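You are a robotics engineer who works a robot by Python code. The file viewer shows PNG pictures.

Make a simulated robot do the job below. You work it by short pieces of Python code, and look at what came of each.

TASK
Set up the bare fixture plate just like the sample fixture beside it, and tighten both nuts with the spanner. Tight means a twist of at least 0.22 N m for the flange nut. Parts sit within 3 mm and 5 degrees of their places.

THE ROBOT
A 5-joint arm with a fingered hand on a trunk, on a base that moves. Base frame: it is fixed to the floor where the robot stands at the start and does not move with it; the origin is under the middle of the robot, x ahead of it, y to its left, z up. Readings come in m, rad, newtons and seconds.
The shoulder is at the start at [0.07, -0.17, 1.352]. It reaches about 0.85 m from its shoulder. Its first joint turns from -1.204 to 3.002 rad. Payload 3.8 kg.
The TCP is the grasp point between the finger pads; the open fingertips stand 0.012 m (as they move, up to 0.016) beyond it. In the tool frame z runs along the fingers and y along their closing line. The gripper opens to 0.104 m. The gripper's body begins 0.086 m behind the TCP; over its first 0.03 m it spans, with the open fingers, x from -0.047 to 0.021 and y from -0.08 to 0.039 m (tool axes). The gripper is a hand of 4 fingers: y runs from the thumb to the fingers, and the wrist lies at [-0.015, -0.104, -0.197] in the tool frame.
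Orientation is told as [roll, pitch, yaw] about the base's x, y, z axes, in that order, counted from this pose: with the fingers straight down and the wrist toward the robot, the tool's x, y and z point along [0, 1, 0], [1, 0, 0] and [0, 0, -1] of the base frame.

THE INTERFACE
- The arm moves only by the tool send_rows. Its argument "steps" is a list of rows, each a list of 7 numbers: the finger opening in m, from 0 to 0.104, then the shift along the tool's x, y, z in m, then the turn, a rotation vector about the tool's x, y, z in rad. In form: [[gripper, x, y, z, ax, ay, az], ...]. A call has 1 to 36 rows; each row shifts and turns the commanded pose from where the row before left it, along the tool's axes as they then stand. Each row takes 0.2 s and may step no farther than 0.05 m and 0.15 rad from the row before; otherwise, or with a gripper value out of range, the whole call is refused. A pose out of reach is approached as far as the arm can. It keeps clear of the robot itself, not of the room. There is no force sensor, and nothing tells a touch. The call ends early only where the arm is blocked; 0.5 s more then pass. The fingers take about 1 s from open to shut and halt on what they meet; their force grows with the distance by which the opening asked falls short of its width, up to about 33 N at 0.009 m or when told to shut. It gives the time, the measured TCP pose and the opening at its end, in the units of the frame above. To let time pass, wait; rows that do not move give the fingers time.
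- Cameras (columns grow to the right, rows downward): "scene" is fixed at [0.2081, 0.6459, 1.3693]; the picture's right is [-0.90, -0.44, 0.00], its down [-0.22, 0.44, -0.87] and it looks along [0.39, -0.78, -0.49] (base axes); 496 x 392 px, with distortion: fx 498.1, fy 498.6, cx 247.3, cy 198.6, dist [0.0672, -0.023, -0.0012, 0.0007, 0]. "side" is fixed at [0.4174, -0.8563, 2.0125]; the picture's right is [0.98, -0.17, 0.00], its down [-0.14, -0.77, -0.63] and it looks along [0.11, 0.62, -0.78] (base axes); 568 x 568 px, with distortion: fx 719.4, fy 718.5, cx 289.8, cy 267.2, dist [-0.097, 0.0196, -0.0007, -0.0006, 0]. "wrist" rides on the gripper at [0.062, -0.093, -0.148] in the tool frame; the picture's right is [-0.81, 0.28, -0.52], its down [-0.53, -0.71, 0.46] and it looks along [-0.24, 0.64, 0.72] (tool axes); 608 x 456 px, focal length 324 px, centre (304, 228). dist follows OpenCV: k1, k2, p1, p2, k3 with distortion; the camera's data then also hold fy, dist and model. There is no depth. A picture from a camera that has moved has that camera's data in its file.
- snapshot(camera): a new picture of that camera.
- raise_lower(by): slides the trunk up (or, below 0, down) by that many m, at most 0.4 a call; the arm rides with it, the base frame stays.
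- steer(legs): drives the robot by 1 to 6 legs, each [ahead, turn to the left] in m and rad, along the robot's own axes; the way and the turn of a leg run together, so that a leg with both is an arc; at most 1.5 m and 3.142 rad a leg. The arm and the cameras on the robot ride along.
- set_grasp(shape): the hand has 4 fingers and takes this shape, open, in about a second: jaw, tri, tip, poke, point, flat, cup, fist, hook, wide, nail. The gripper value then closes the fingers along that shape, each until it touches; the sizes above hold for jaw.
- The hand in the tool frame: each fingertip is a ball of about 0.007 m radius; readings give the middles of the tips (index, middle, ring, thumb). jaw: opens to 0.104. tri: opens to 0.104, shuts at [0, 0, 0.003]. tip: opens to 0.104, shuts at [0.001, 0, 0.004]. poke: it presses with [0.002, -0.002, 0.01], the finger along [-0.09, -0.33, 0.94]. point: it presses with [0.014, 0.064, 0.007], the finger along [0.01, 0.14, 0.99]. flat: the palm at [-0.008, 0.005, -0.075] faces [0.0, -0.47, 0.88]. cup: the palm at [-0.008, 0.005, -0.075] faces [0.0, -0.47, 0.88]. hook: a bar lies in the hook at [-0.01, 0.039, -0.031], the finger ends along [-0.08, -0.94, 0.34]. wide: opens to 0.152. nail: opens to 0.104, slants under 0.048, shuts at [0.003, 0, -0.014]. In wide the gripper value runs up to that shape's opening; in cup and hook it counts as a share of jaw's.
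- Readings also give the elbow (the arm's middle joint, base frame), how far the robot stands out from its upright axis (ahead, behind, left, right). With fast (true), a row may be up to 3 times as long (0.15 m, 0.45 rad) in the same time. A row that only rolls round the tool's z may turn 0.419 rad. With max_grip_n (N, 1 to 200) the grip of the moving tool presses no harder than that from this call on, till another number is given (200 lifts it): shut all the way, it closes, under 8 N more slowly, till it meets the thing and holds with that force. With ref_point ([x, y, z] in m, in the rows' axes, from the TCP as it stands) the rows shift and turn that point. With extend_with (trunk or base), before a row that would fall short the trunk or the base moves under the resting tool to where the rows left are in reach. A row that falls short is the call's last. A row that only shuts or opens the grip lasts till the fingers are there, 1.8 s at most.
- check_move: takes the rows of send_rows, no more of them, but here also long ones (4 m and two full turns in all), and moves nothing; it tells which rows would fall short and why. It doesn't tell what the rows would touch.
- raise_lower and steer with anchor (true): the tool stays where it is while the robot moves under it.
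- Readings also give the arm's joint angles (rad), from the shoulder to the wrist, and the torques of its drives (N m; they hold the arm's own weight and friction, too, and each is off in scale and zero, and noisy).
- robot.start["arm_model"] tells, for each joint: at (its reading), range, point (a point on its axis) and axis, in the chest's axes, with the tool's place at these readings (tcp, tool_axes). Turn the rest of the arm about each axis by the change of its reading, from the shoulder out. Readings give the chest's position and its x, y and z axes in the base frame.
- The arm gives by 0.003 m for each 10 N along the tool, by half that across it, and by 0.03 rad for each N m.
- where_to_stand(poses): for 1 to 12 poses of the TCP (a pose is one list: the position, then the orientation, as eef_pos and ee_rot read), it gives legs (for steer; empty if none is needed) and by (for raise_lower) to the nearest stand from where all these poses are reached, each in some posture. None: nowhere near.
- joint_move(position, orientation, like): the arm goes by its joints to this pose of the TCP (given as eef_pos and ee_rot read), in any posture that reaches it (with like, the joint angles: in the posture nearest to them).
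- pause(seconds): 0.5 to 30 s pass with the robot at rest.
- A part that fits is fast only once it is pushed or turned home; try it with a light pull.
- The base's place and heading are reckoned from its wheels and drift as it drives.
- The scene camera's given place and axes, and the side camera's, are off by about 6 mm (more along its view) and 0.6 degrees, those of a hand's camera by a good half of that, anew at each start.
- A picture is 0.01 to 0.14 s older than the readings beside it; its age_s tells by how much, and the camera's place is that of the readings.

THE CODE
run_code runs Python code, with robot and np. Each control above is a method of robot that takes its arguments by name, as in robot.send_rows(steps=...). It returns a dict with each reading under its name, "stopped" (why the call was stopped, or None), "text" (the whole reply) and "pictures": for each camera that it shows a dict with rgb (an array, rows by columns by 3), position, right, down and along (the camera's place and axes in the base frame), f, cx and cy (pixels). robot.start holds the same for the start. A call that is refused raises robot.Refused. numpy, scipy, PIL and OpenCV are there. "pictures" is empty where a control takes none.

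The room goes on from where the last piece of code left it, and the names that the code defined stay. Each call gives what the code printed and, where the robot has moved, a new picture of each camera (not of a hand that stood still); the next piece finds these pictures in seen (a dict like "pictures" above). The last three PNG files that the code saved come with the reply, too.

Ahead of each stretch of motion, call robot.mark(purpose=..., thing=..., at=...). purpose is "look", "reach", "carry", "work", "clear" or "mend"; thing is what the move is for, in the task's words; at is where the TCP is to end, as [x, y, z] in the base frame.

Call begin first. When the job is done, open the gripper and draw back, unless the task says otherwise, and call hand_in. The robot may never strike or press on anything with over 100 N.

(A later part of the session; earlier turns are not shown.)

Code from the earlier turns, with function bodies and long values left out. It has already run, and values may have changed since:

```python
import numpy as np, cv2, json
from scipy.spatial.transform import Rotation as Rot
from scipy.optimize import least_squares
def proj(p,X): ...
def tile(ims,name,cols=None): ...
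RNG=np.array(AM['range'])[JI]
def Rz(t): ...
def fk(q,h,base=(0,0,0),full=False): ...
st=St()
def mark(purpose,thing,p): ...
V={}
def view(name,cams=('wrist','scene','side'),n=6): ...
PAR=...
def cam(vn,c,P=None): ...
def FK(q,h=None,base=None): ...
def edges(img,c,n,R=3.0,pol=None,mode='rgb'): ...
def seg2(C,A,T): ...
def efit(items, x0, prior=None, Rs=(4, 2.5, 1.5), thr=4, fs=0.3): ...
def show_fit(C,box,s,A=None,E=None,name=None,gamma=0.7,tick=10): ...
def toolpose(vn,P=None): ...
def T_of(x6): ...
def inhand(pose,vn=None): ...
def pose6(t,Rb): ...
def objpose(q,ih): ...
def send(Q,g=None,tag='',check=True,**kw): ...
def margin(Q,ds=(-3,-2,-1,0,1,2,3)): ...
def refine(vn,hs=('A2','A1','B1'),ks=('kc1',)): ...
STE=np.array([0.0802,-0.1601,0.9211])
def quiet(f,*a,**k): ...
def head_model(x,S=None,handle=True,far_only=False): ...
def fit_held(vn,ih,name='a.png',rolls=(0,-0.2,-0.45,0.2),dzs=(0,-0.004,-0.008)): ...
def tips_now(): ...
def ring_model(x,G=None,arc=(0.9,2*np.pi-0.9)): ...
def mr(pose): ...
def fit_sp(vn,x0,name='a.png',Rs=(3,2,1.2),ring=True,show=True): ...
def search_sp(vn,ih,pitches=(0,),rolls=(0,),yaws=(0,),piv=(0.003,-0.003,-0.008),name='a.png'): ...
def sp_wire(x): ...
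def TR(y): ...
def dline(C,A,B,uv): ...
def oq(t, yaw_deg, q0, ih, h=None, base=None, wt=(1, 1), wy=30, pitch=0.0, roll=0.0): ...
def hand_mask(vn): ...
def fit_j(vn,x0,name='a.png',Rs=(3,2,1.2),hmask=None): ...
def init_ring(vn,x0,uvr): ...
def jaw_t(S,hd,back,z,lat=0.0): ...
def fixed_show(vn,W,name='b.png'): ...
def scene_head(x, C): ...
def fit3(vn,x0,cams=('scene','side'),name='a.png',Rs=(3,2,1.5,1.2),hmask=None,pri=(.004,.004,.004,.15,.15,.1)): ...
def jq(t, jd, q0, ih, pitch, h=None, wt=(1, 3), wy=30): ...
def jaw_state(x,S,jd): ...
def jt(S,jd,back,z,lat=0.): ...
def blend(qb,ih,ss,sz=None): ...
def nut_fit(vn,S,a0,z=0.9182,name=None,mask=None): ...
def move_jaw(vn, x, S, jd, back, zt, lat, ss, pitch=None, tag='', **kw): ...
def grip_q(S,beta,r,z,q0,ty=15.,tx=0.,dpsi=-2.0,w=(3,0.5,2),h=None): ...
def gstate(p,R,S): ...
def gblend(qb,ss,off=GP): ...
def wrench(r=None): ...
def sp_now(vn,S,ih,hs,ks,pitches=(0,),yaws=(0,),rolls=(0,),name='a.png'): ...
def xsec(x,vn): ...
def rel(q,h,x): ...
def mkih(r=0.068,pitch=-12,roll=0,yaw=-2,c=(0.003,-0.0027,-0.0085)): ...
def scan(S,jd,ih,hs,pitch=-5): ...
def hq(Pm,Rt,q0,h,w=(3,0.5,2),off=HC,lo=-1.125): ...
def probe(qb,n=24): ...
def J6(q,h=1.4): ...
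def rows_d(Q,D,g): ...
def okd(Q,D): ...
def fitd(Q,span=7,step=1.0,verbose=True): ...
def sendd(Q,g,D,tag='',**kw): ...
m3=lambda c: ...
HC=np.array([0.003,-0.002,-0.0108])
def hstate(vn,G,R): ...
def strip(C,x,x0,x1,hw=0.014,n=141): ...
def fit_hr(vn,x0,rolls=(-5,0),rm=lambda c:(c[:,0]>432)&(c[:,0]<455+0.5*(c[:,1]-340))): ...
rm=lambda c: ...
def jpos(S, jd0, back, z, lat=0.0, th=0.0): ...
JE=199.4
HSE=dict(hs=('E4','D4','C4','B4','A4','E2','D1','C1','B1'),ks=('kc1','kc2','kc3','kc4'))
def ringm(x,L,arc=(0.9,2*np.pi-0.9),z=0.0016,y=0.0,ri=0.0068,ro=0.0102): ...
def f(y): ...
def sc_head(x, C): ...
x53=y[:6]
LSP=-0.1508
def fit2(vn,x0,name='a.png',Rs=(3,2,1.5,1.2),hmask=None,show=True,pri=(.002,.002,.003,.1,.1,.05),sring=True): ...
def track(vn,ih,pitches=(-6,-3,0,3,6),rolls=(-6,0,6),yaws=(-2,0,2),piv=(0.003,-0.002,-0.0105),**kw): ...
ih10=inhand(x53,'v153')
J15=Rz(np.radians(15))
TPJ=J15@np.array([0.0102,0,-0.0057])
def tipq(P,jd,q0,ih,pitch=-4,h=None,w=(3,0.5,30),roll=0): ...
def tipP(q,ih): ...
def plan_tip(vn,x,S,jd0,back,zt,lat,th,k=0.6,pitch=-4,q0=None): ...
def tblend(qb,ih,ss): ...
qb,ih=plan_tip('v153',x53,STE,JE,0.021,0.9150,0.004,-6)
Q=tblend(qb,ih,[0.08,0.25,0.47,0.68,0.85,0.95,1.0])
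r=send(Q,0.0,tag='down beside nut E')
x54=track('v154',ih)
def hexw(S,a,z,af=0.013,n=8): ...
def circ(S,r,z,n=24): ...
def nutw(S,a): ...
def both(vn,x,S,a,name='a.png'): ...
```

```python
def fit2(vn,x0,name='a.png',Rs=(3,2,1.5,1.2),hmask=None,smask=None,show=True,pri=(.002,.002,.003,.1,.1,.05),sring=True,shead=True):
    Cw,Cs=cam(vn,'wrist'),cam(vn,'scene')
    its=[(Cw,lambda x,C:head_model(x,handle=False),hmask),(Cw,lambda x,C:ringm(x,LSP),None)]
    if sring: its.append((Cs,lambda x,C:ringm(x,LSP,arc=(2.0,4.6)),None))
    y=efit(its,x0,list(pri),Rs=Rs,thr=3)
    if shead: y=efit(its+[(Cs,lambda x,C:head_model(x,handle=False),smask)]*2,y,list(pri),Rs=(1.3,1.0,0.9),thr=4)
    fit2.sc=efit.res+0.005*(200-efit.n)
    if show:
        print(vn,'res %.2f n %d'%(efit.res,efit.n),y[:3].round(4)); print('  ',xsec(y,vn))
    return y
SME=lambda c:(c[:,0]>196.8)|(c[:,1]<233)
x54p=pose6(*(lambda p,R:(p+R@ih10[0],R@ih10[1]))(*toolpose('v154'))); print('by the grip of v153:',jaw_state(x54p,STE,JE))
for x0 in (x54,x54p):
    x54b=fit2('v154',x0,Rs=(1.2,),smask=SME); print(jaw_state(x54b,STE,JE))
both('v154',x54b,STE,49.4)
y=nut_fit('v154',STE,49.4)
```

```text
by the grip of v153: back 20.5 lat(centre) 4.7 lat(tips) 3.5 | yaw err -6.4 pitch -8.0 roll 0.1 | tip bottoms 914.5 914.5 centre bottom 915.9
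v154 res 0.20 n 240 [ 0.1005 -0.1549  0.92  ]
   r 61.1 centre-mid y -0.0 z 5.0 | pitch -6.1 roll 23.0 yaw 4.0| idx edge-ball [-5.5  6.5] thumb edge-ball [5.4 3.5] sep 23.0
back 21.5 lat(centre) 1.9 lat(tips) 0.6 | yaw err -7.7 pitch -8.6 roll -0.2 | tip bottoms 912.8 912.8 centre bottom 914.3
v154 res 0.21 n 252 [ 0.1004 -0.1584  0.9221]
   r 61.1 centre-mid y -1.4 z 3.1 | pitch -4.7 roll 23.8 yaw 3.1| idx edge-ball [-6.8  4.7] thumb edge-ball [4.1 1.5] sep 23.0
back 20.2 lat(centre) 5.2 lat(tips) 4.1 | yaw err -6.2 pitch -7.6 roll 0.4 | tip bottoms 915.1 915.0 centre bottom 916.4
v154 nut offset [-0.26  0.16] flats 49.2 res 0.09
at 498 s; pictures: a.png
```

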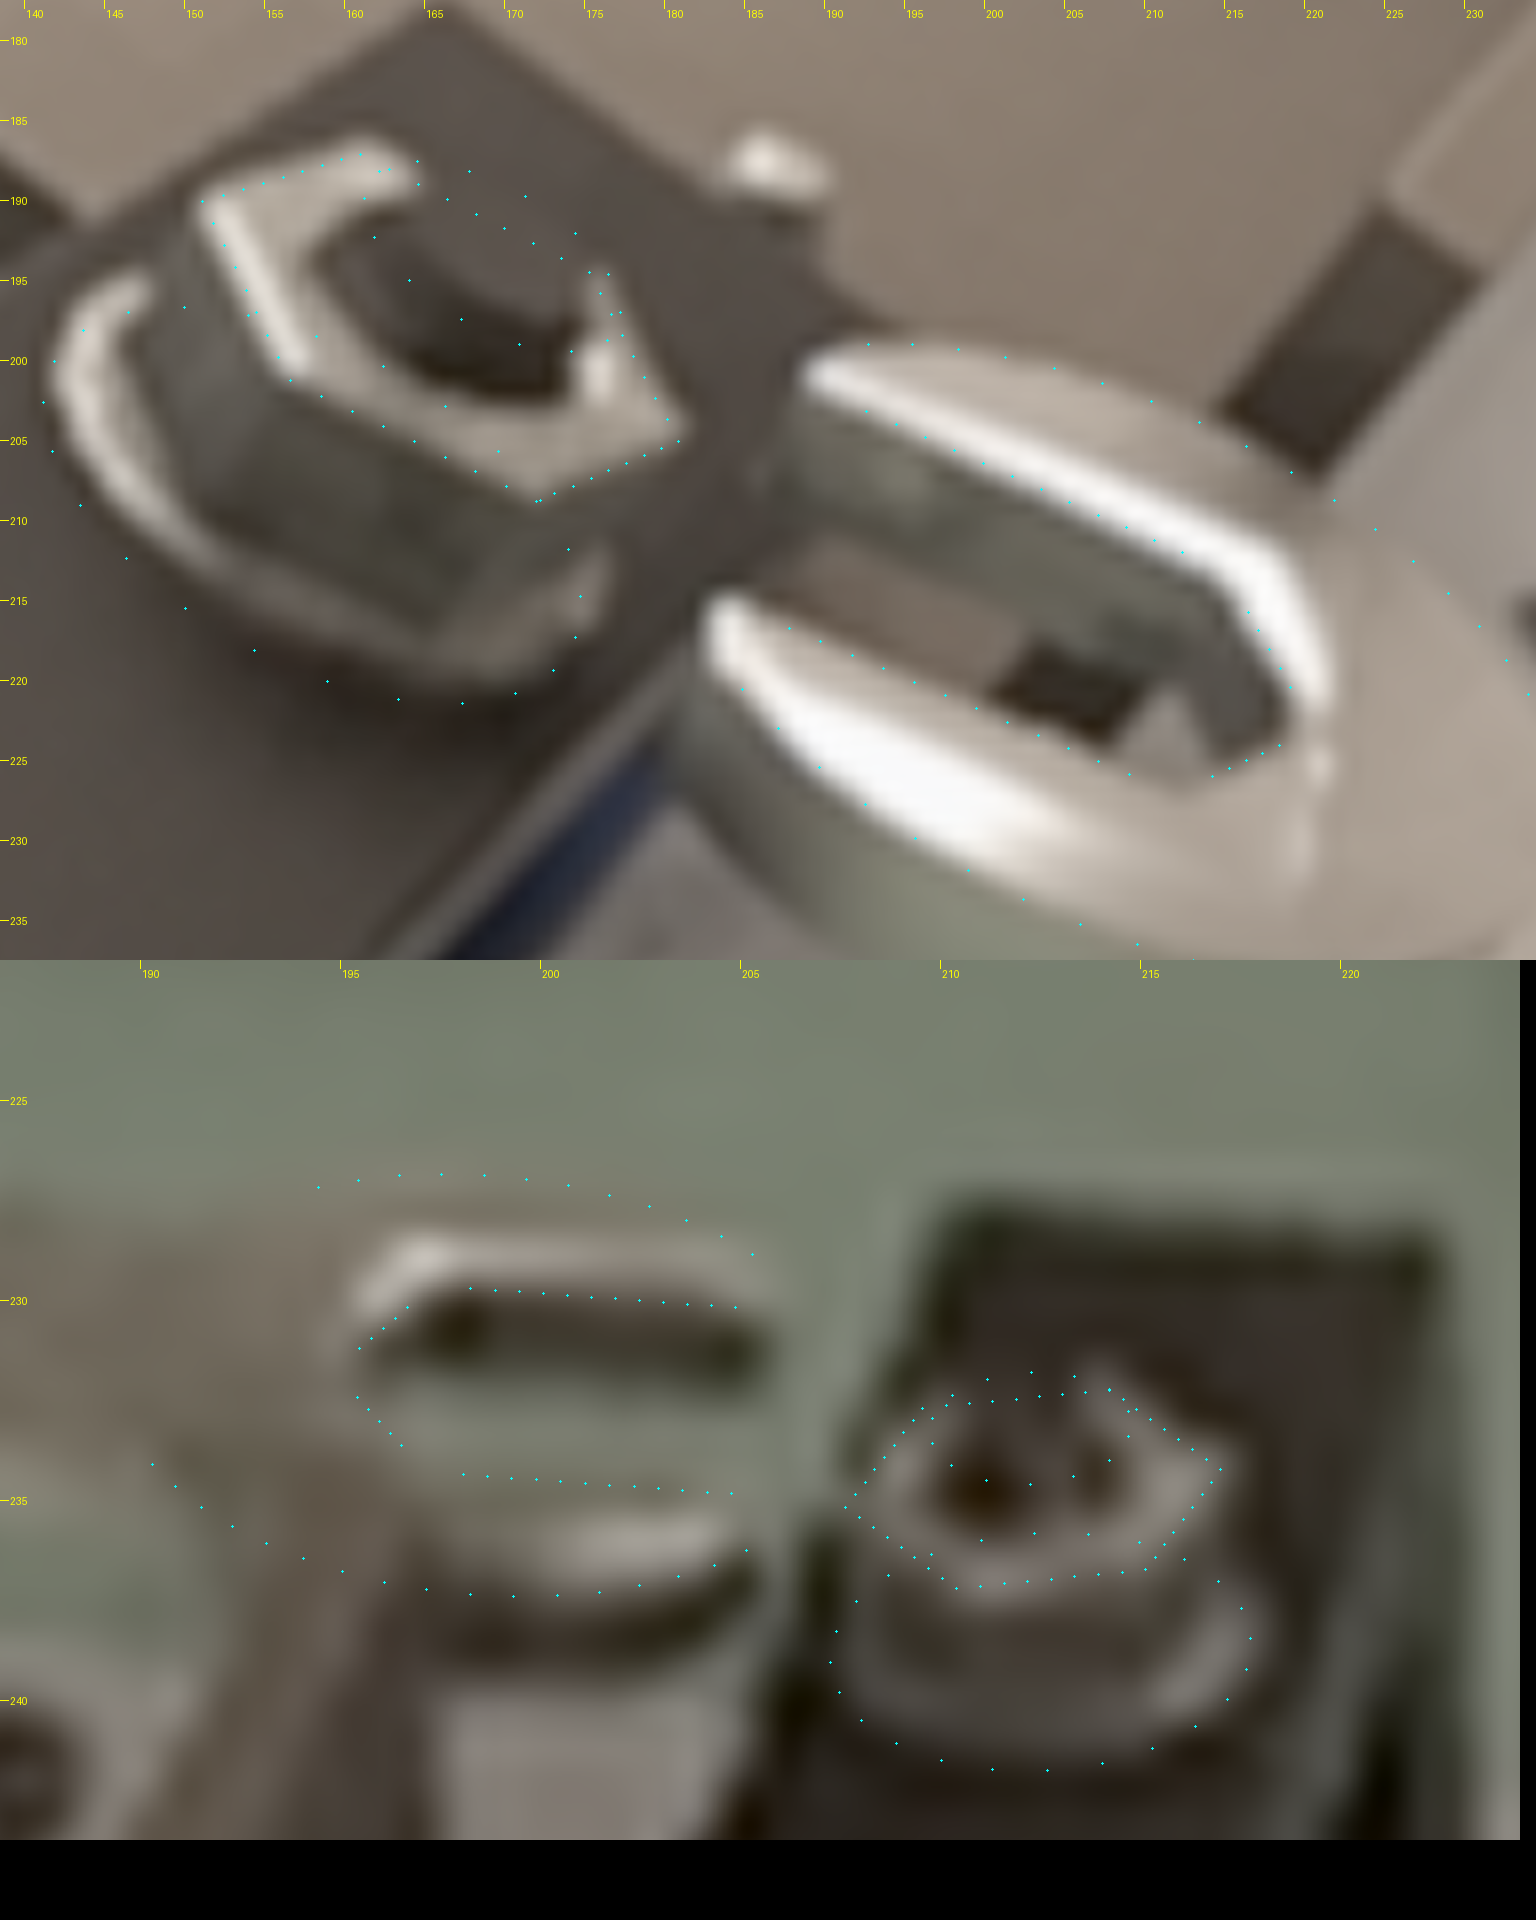

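```python
def step_to(vn,x,S,jd0,back,zt,lat,th,ss,tag,vn2,hs=HSE,smask=SME,k=0.6,a=None,pitch=-4):
    qb,ih=plan_tip(vn,x,S,jd0,back,zt,lat,th,k=k,pitch=pitch); Q=tblend(qb,ih,ss)
    r=send(Q,0.0,tag=tag); print(r['fingertips'][0],r['fingertips'][3],r['opening'],wrench().round(2))
    return look(vn2,ih,S,jd0,hs,smask,a)
def look(vn,ih,S,jd0,hs=HSE,smask=SME,a=None,Rs=(1.5,1.2)):
    view(vn); quiet(refine,vn,**hs); print('D',PAR['D'+vn])
    xp=pose6(*(lambda p,R:(p+R@ih[0],R@ih[1]))(*toolpose(vn))); print('rigid :',jaw_state(xp,S,jd0))
    y=fit2(vn,xp,Rs=Rs,smask=smask,pri=(.001,.001,.001,.06,.06,.03)); print('fitted:',jaw_state(y,S,jd0)); both(vn,y,S,(jd0-150) if a is None else a); return y
print(wrench().round(2))
x55=step_to('v154',x54b,STE,JE,0.0158,0.9127,0.0008,-5,[0.3,0.65,0.9,1.0],'to the mouth','v155')
```

```text
[ 2.58 11.97 -0.75  0.59  0.09]
model offset [ 0.2 -0.3  0.4] lag [ 0.1 -0.   0.9]
planned back 15.4 lat(centre) 1.7 lat(tips) 0.8 | yaw err -5.0 pitch -8.1 roll 0.1 | tip bottoms 912.7 912.7 centre bottom 914.1
[to the mouth] t=499.0 stop=None eef=[0.6167, 0.1324, 0.9169] open=0.0068 dq=[-0.0016  0.0043  0.0039 -0.0046  0.0046] chest=[0.0158, 0.0046, 1.3119] odo=[0.0198, 0.0046, 1.198]
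   reached-planned mm [0.2 1.  0. ]
[0.0042, 0.0102, -0.0128] [0.0031, -0.0127, -0.015] 0.0068 [ 2.28 12.27 -0.35  0.67  0.07]
D [-0.0001 -0.0003 -0.0003 -0.0009 -0.0005 -0.0019]
rigid : back 15.9 lat(centre) 1.3 lat(tips) 0.4 | yaw err -5.1 pitch -7.9 roll 0.3 | tip bottoms 913.6 913.5 centre bottom 914.9
v155 res 0.19 n 264 [ 0.0952 -0.1552  0.92  ]
   r 61.0 centre-mid y -1.0 z 3.7 | pitch -5.0 roll 23.5 yaw 3.4| idx edge-ball [-6.4  5.2] thumb edge-ball [4.4 2.2] sep 23.0
fitted: back 16.3 lat(centre) 0.4 lat(tips) -0.5 | yaw err -5.4 pitch -8.1 roll 0.1 | tip bottoms 913.0 913.0 centre bottom 914.4
at 499 s; pictures: scene, wrist, side, a.png
```

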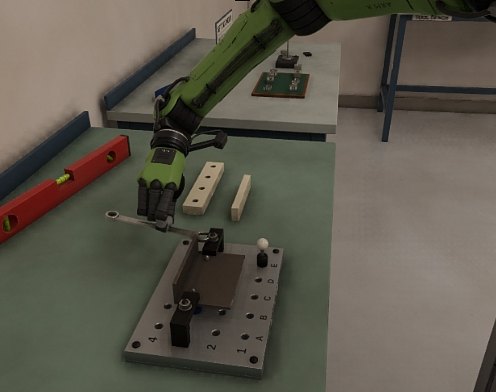

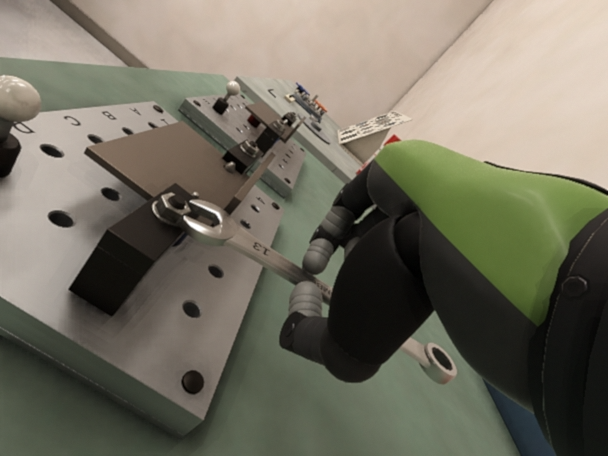

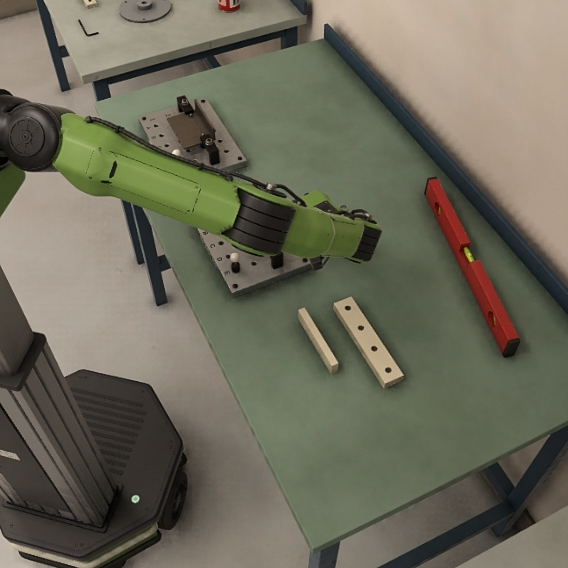

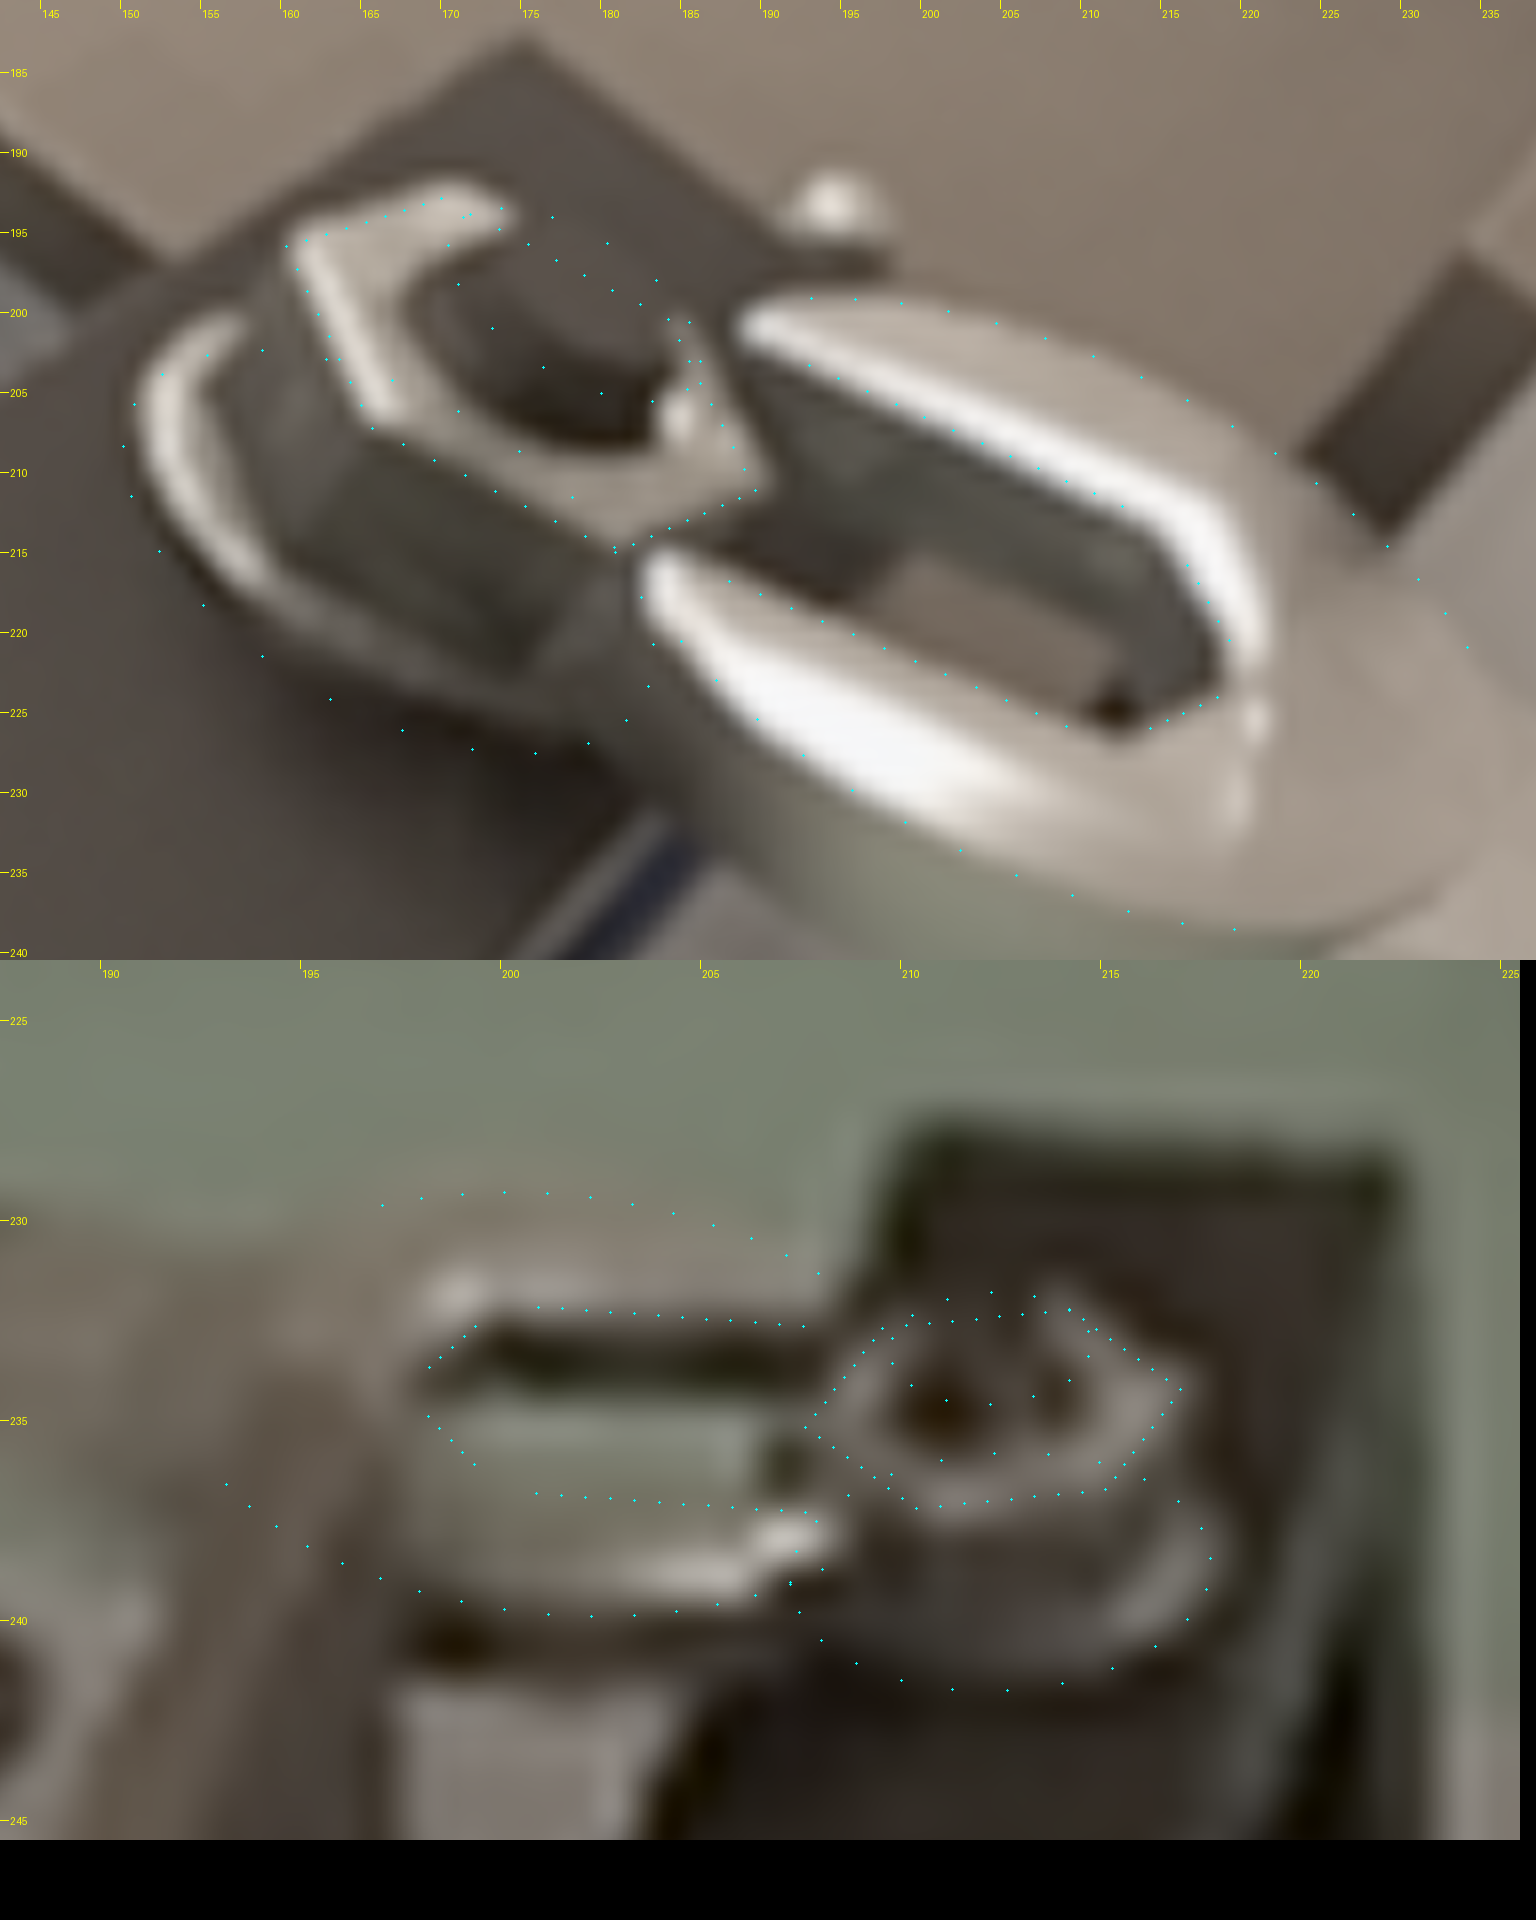

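```python
def slide(vn,x,S,jd0,wps,tag,k=0.8,pitch=-4,roll=0):
    ih=inhand(x,vn); t,R=T_of(x); meas=t+R@TPJ; p,Rr=FK(V[vn]['qr'],V[vn]['h']); read=p+Rr@(ih[0]+ih[1]@TPJ); cmd=tipP(st.q,ih); off=(read-meas)+k*(cmd-read); q=st.q; Q=[]
    for back,zt,lat,th in wps:
        q=tipq(jt(S,jd0,back/1000-0.0102,zt/1000,lat/1000)+off,jd0+th,q,ih,pitch,roll=roll); Q.append(q); print('   ',jaw_state(objpose(q,ih)-np.r_[off,0,0,0],S,jd0))
    r=send(np.array(Q),0.0,tag=tag); print(r['fingertips'][0],r['fingertips'][3],r['opening'],wrench().round(2)); return ih
xm=(x55+pose6(*(lambda p,R:(p+R@inhand(x54b,'v154')[0],R@inhand(x54b,'v154')[1]))(*toolpose('v155'))))/2
ih=slide('v155',xm,STE,JE,[(15,913.1,0,-4),(13.5,913,0,-2.7),(12,912.9,0,-1.5),(10,912.8,0,-0.6),(8,912.7,0,0)],'slide on')
x56=look('v156',ih,STE,JE)
```

```text
back 14.6 lat(centre) 0.7 lat(tips) -0.0 | yaw err -4.0 pitch -8.9 roll 0.1 | tip bottoms 913.1 913.1 centre bottom 914.7
    back 13.1 lat(centre) 0.5 lat(tips) -0.0 | yaw err -2.7 pitch -9.8 roll 0.1 | tip bottoms 913.0 913.0 centre bottom 914.7
    back 11.5 lat(centre) 0.2 lat(tips) -0.0 | yaw err -1.5 pitch -10.6 roll 0.2 | tip bottoms 912.9 912.9 centre bottom 914.8
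    back 9.5 lat(centre) 0.1 lat(tips) -0.0 | yaw err -0.6 pitch -11.0 roll 0.2 | tip bottoms 912.8 912.8 centre bottom 914.8
    back 7.5 lat(centre) -0.0 lat(tips) -0.0 | yaw err -0.0 pitch -11.1 roll 0.2 | tip bottoms 912.7 912.7 centre bottom 914.7
[slide on] t=500.4 stop=None eef=[0.6067, 0.1325, 0.9209] open=0.0069 dq=[ 0.0016 -0.0025  0.0015 -0.0043 -0.0026] chest=[0.0156, 0.0045, 1.3119] odo=[0.0198, 0.0046, 1.198]
   reached-planned mm [ 0.3  0.4 -0.6]
[0.0042, 0.0102, -0.0128] [0.0031, -0.0127, -0.015] 0.0069 [ 2.25 11.6  -0.91  0.75  0.08]
D [-0.0006 -0.0004 -0.001   0.002  -0.0028 -0.0031]
rigid : back 7.0 lat(centre) 0.0 lat(tips) -0.0 | yaw err -0.3 pitch -11.5 roll 0.1 | tip bottoms 910.5 910.5 centre bottom 912.5
v156 res 0.22 n 272 [ 0.0857 -0.1582  0.9196]
   r 61.2 centre-mid y -1.0 z 3.2 | pitch -3.7 roll 23.7 yaw 3.6| idx edge-ball [-6.5  4.7] thumb edge-ball [4.4 1.6] sep 23.0
fitted: back 6.6 lat(centre) 0.1 lat(tips) 0.0 | yaw err -0.2 pitch -10.3 roll -0.1 | tip bottoms 912.2 912.2 centre bottom 914.0
at 500 s; pictures: scene, wrist, side, a.png
```

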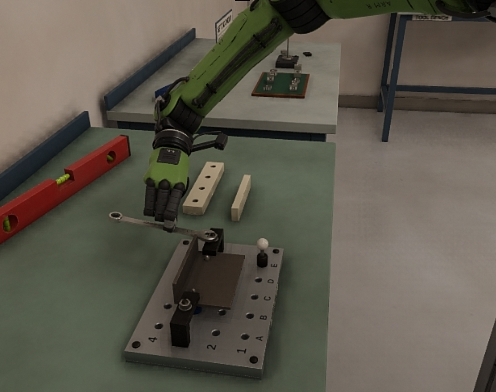

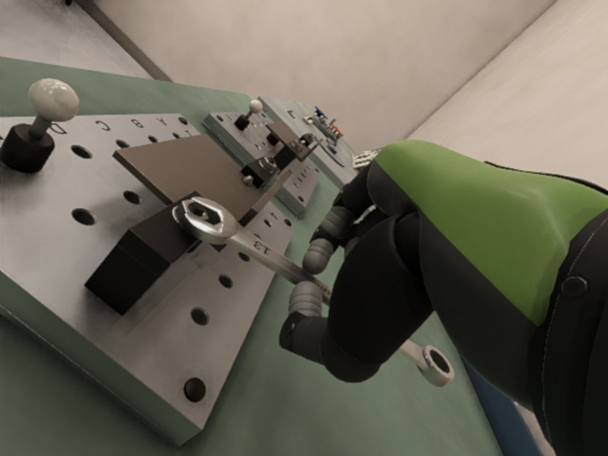

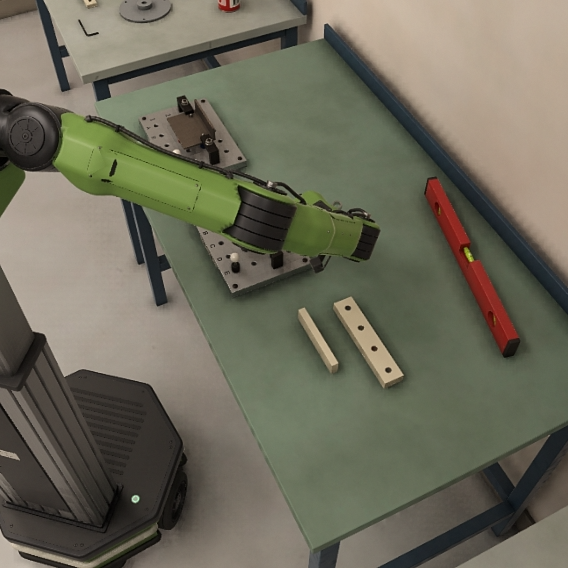

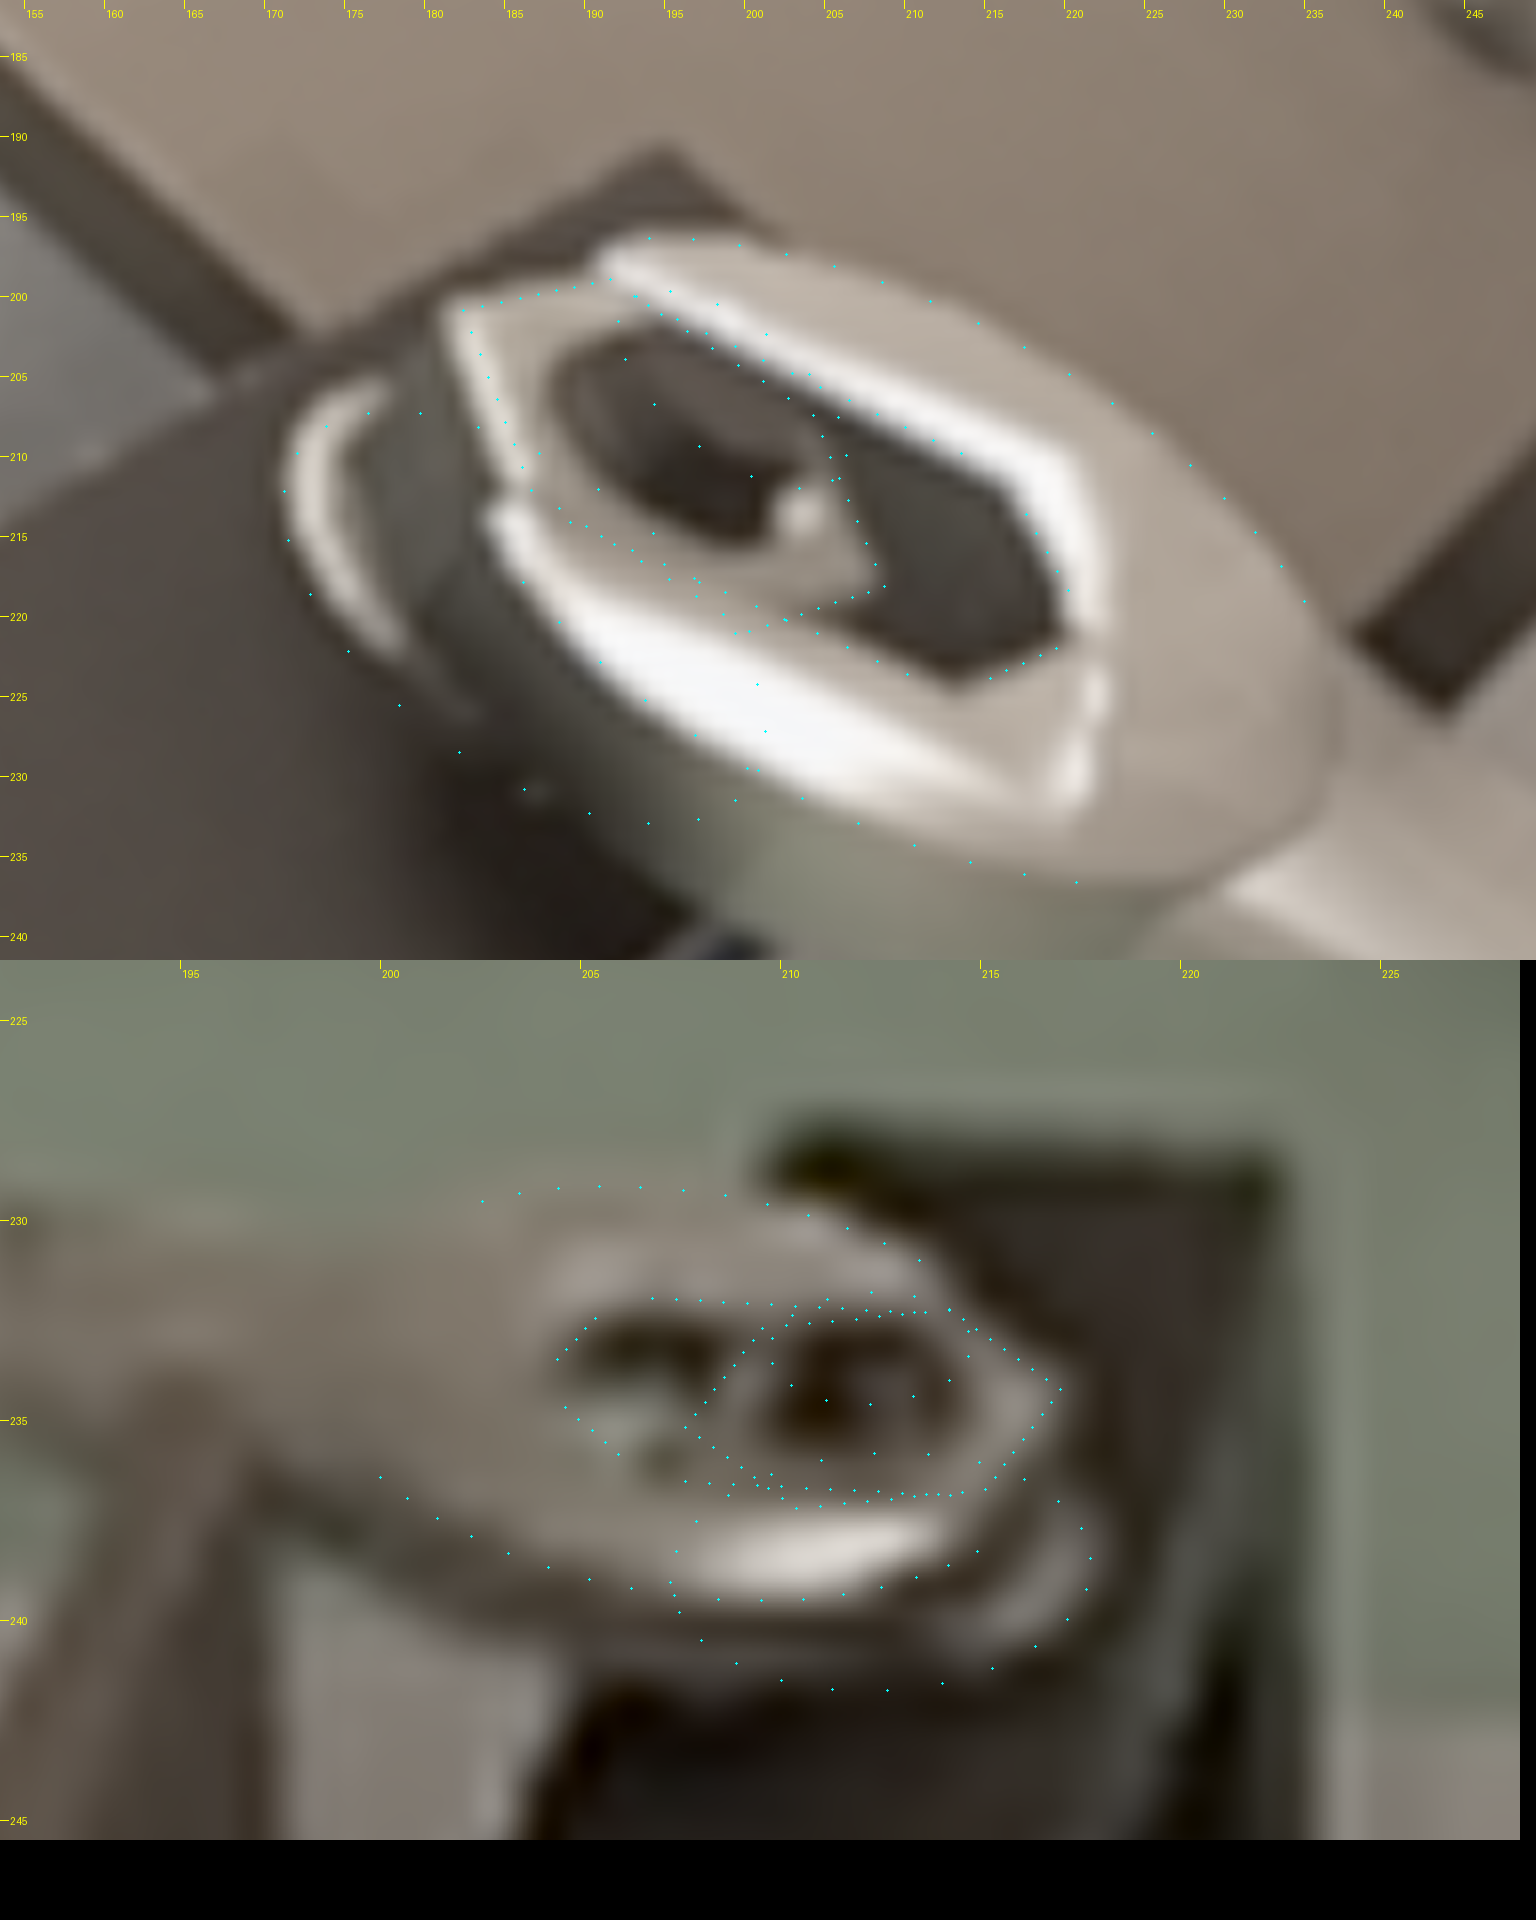

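```python
ih=slide('v156',x56,STE,JE,[(5.2,912.0,0,0),(3.2,911.7,0,0),(1.5,911.5,0,0),(0.7,911.3,0,0)],'jaw home',k=1.0)
x57=look('v157',ih,STE,JE)
def jacF(q,off,F):
    p,R,pts,axs=fk(q,st.h,st.base,True); P=p+R@off; return np.array([np.cross(a,P-c)@F for a,c in zip(axs,pts)])
print('torque per N of push',jacF(st.q,HC,np.array([np.sin(np.radians(4)),-np.cos(np.radians(4)),0])).round(3))
```

```text
back 4.8 lat(centre) -0.0 lat(tips) -0.0 | yaw err -0.0 pitch -9.2 roll 0.1 | tip bottoms 912.0 912.0 centre bottom 913.6
    back 2.8 lat(centre) -0.0 lat(tips) -0.0 | yaw err -0.0 pitch -8.8 roll 0.1 | tip bottoms 911.7 911.7 centre bottom 913.3
    back 1.1 lat(centre) -0.0 lat(tips) -0.0 | yaw err -0.0 pitch -8.4 roll 0.1 | tip bottoms 911.5 911.5 centre bottom 913.0
    back 0.4 lat(centre) -0.0 lat(tips) -0.0 | yaw err -0.0 pitch -8.2 roll 0.1 | tip bottoms 911.3 911.3 centre bottom 912.8
[jaw home] t=502.0 stop=None eef=[0.6018, 0.131, 0.9183] open=0.0069 dq=[ 0.0015  0.0004  0.003  -0.0032 -0.0048] chest=[0.0158, 0.0046, 1.3119] odo=[0.0198, 0.0046, 1.198]
   reached-planned mm [0.3 1.2 0.2]
[0.0042, 0.0102, -0.0128] [0.0031, -0.0127, -0.015] 0.0069 [ 2.17 11.61 -0.53  0.95  0.13]
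D [-0.0003 -0.0003 -0.0006  0.0023 -0.0027 -0.0034]
rigid : back 0.9 lat(centre) -0.4 lat(tips) -0.4 | yaw err -0.1 pitch -8.7 roll 0.1 | tip bottoms 912.3 912.3 centre bottom 913.8
v157 res 0.15 n 275 [ 0.0804 -0.16    0.92  ]
   r 61.1 centre-mid y -1.3 z 3.3 | pitch -2.9 roll 23.8 yaw 3.8| idx edge-ball [-6.7  4.9] thumb edge-ball [4.2 1.7] sep 23.0
fitted: back 0.8 lat(centre) -0.0 lat(tips) 0.0 | yaw err 0.1 pitch -8.0 roll 0.0 | tip bottoms 913.0 913.0 centre bottom 914.4
torque per N of push [-0.282 -0.106 -0.324 -0.062 -0.006]
at 502 s; pictures: scene, wrist, side, a.png
```

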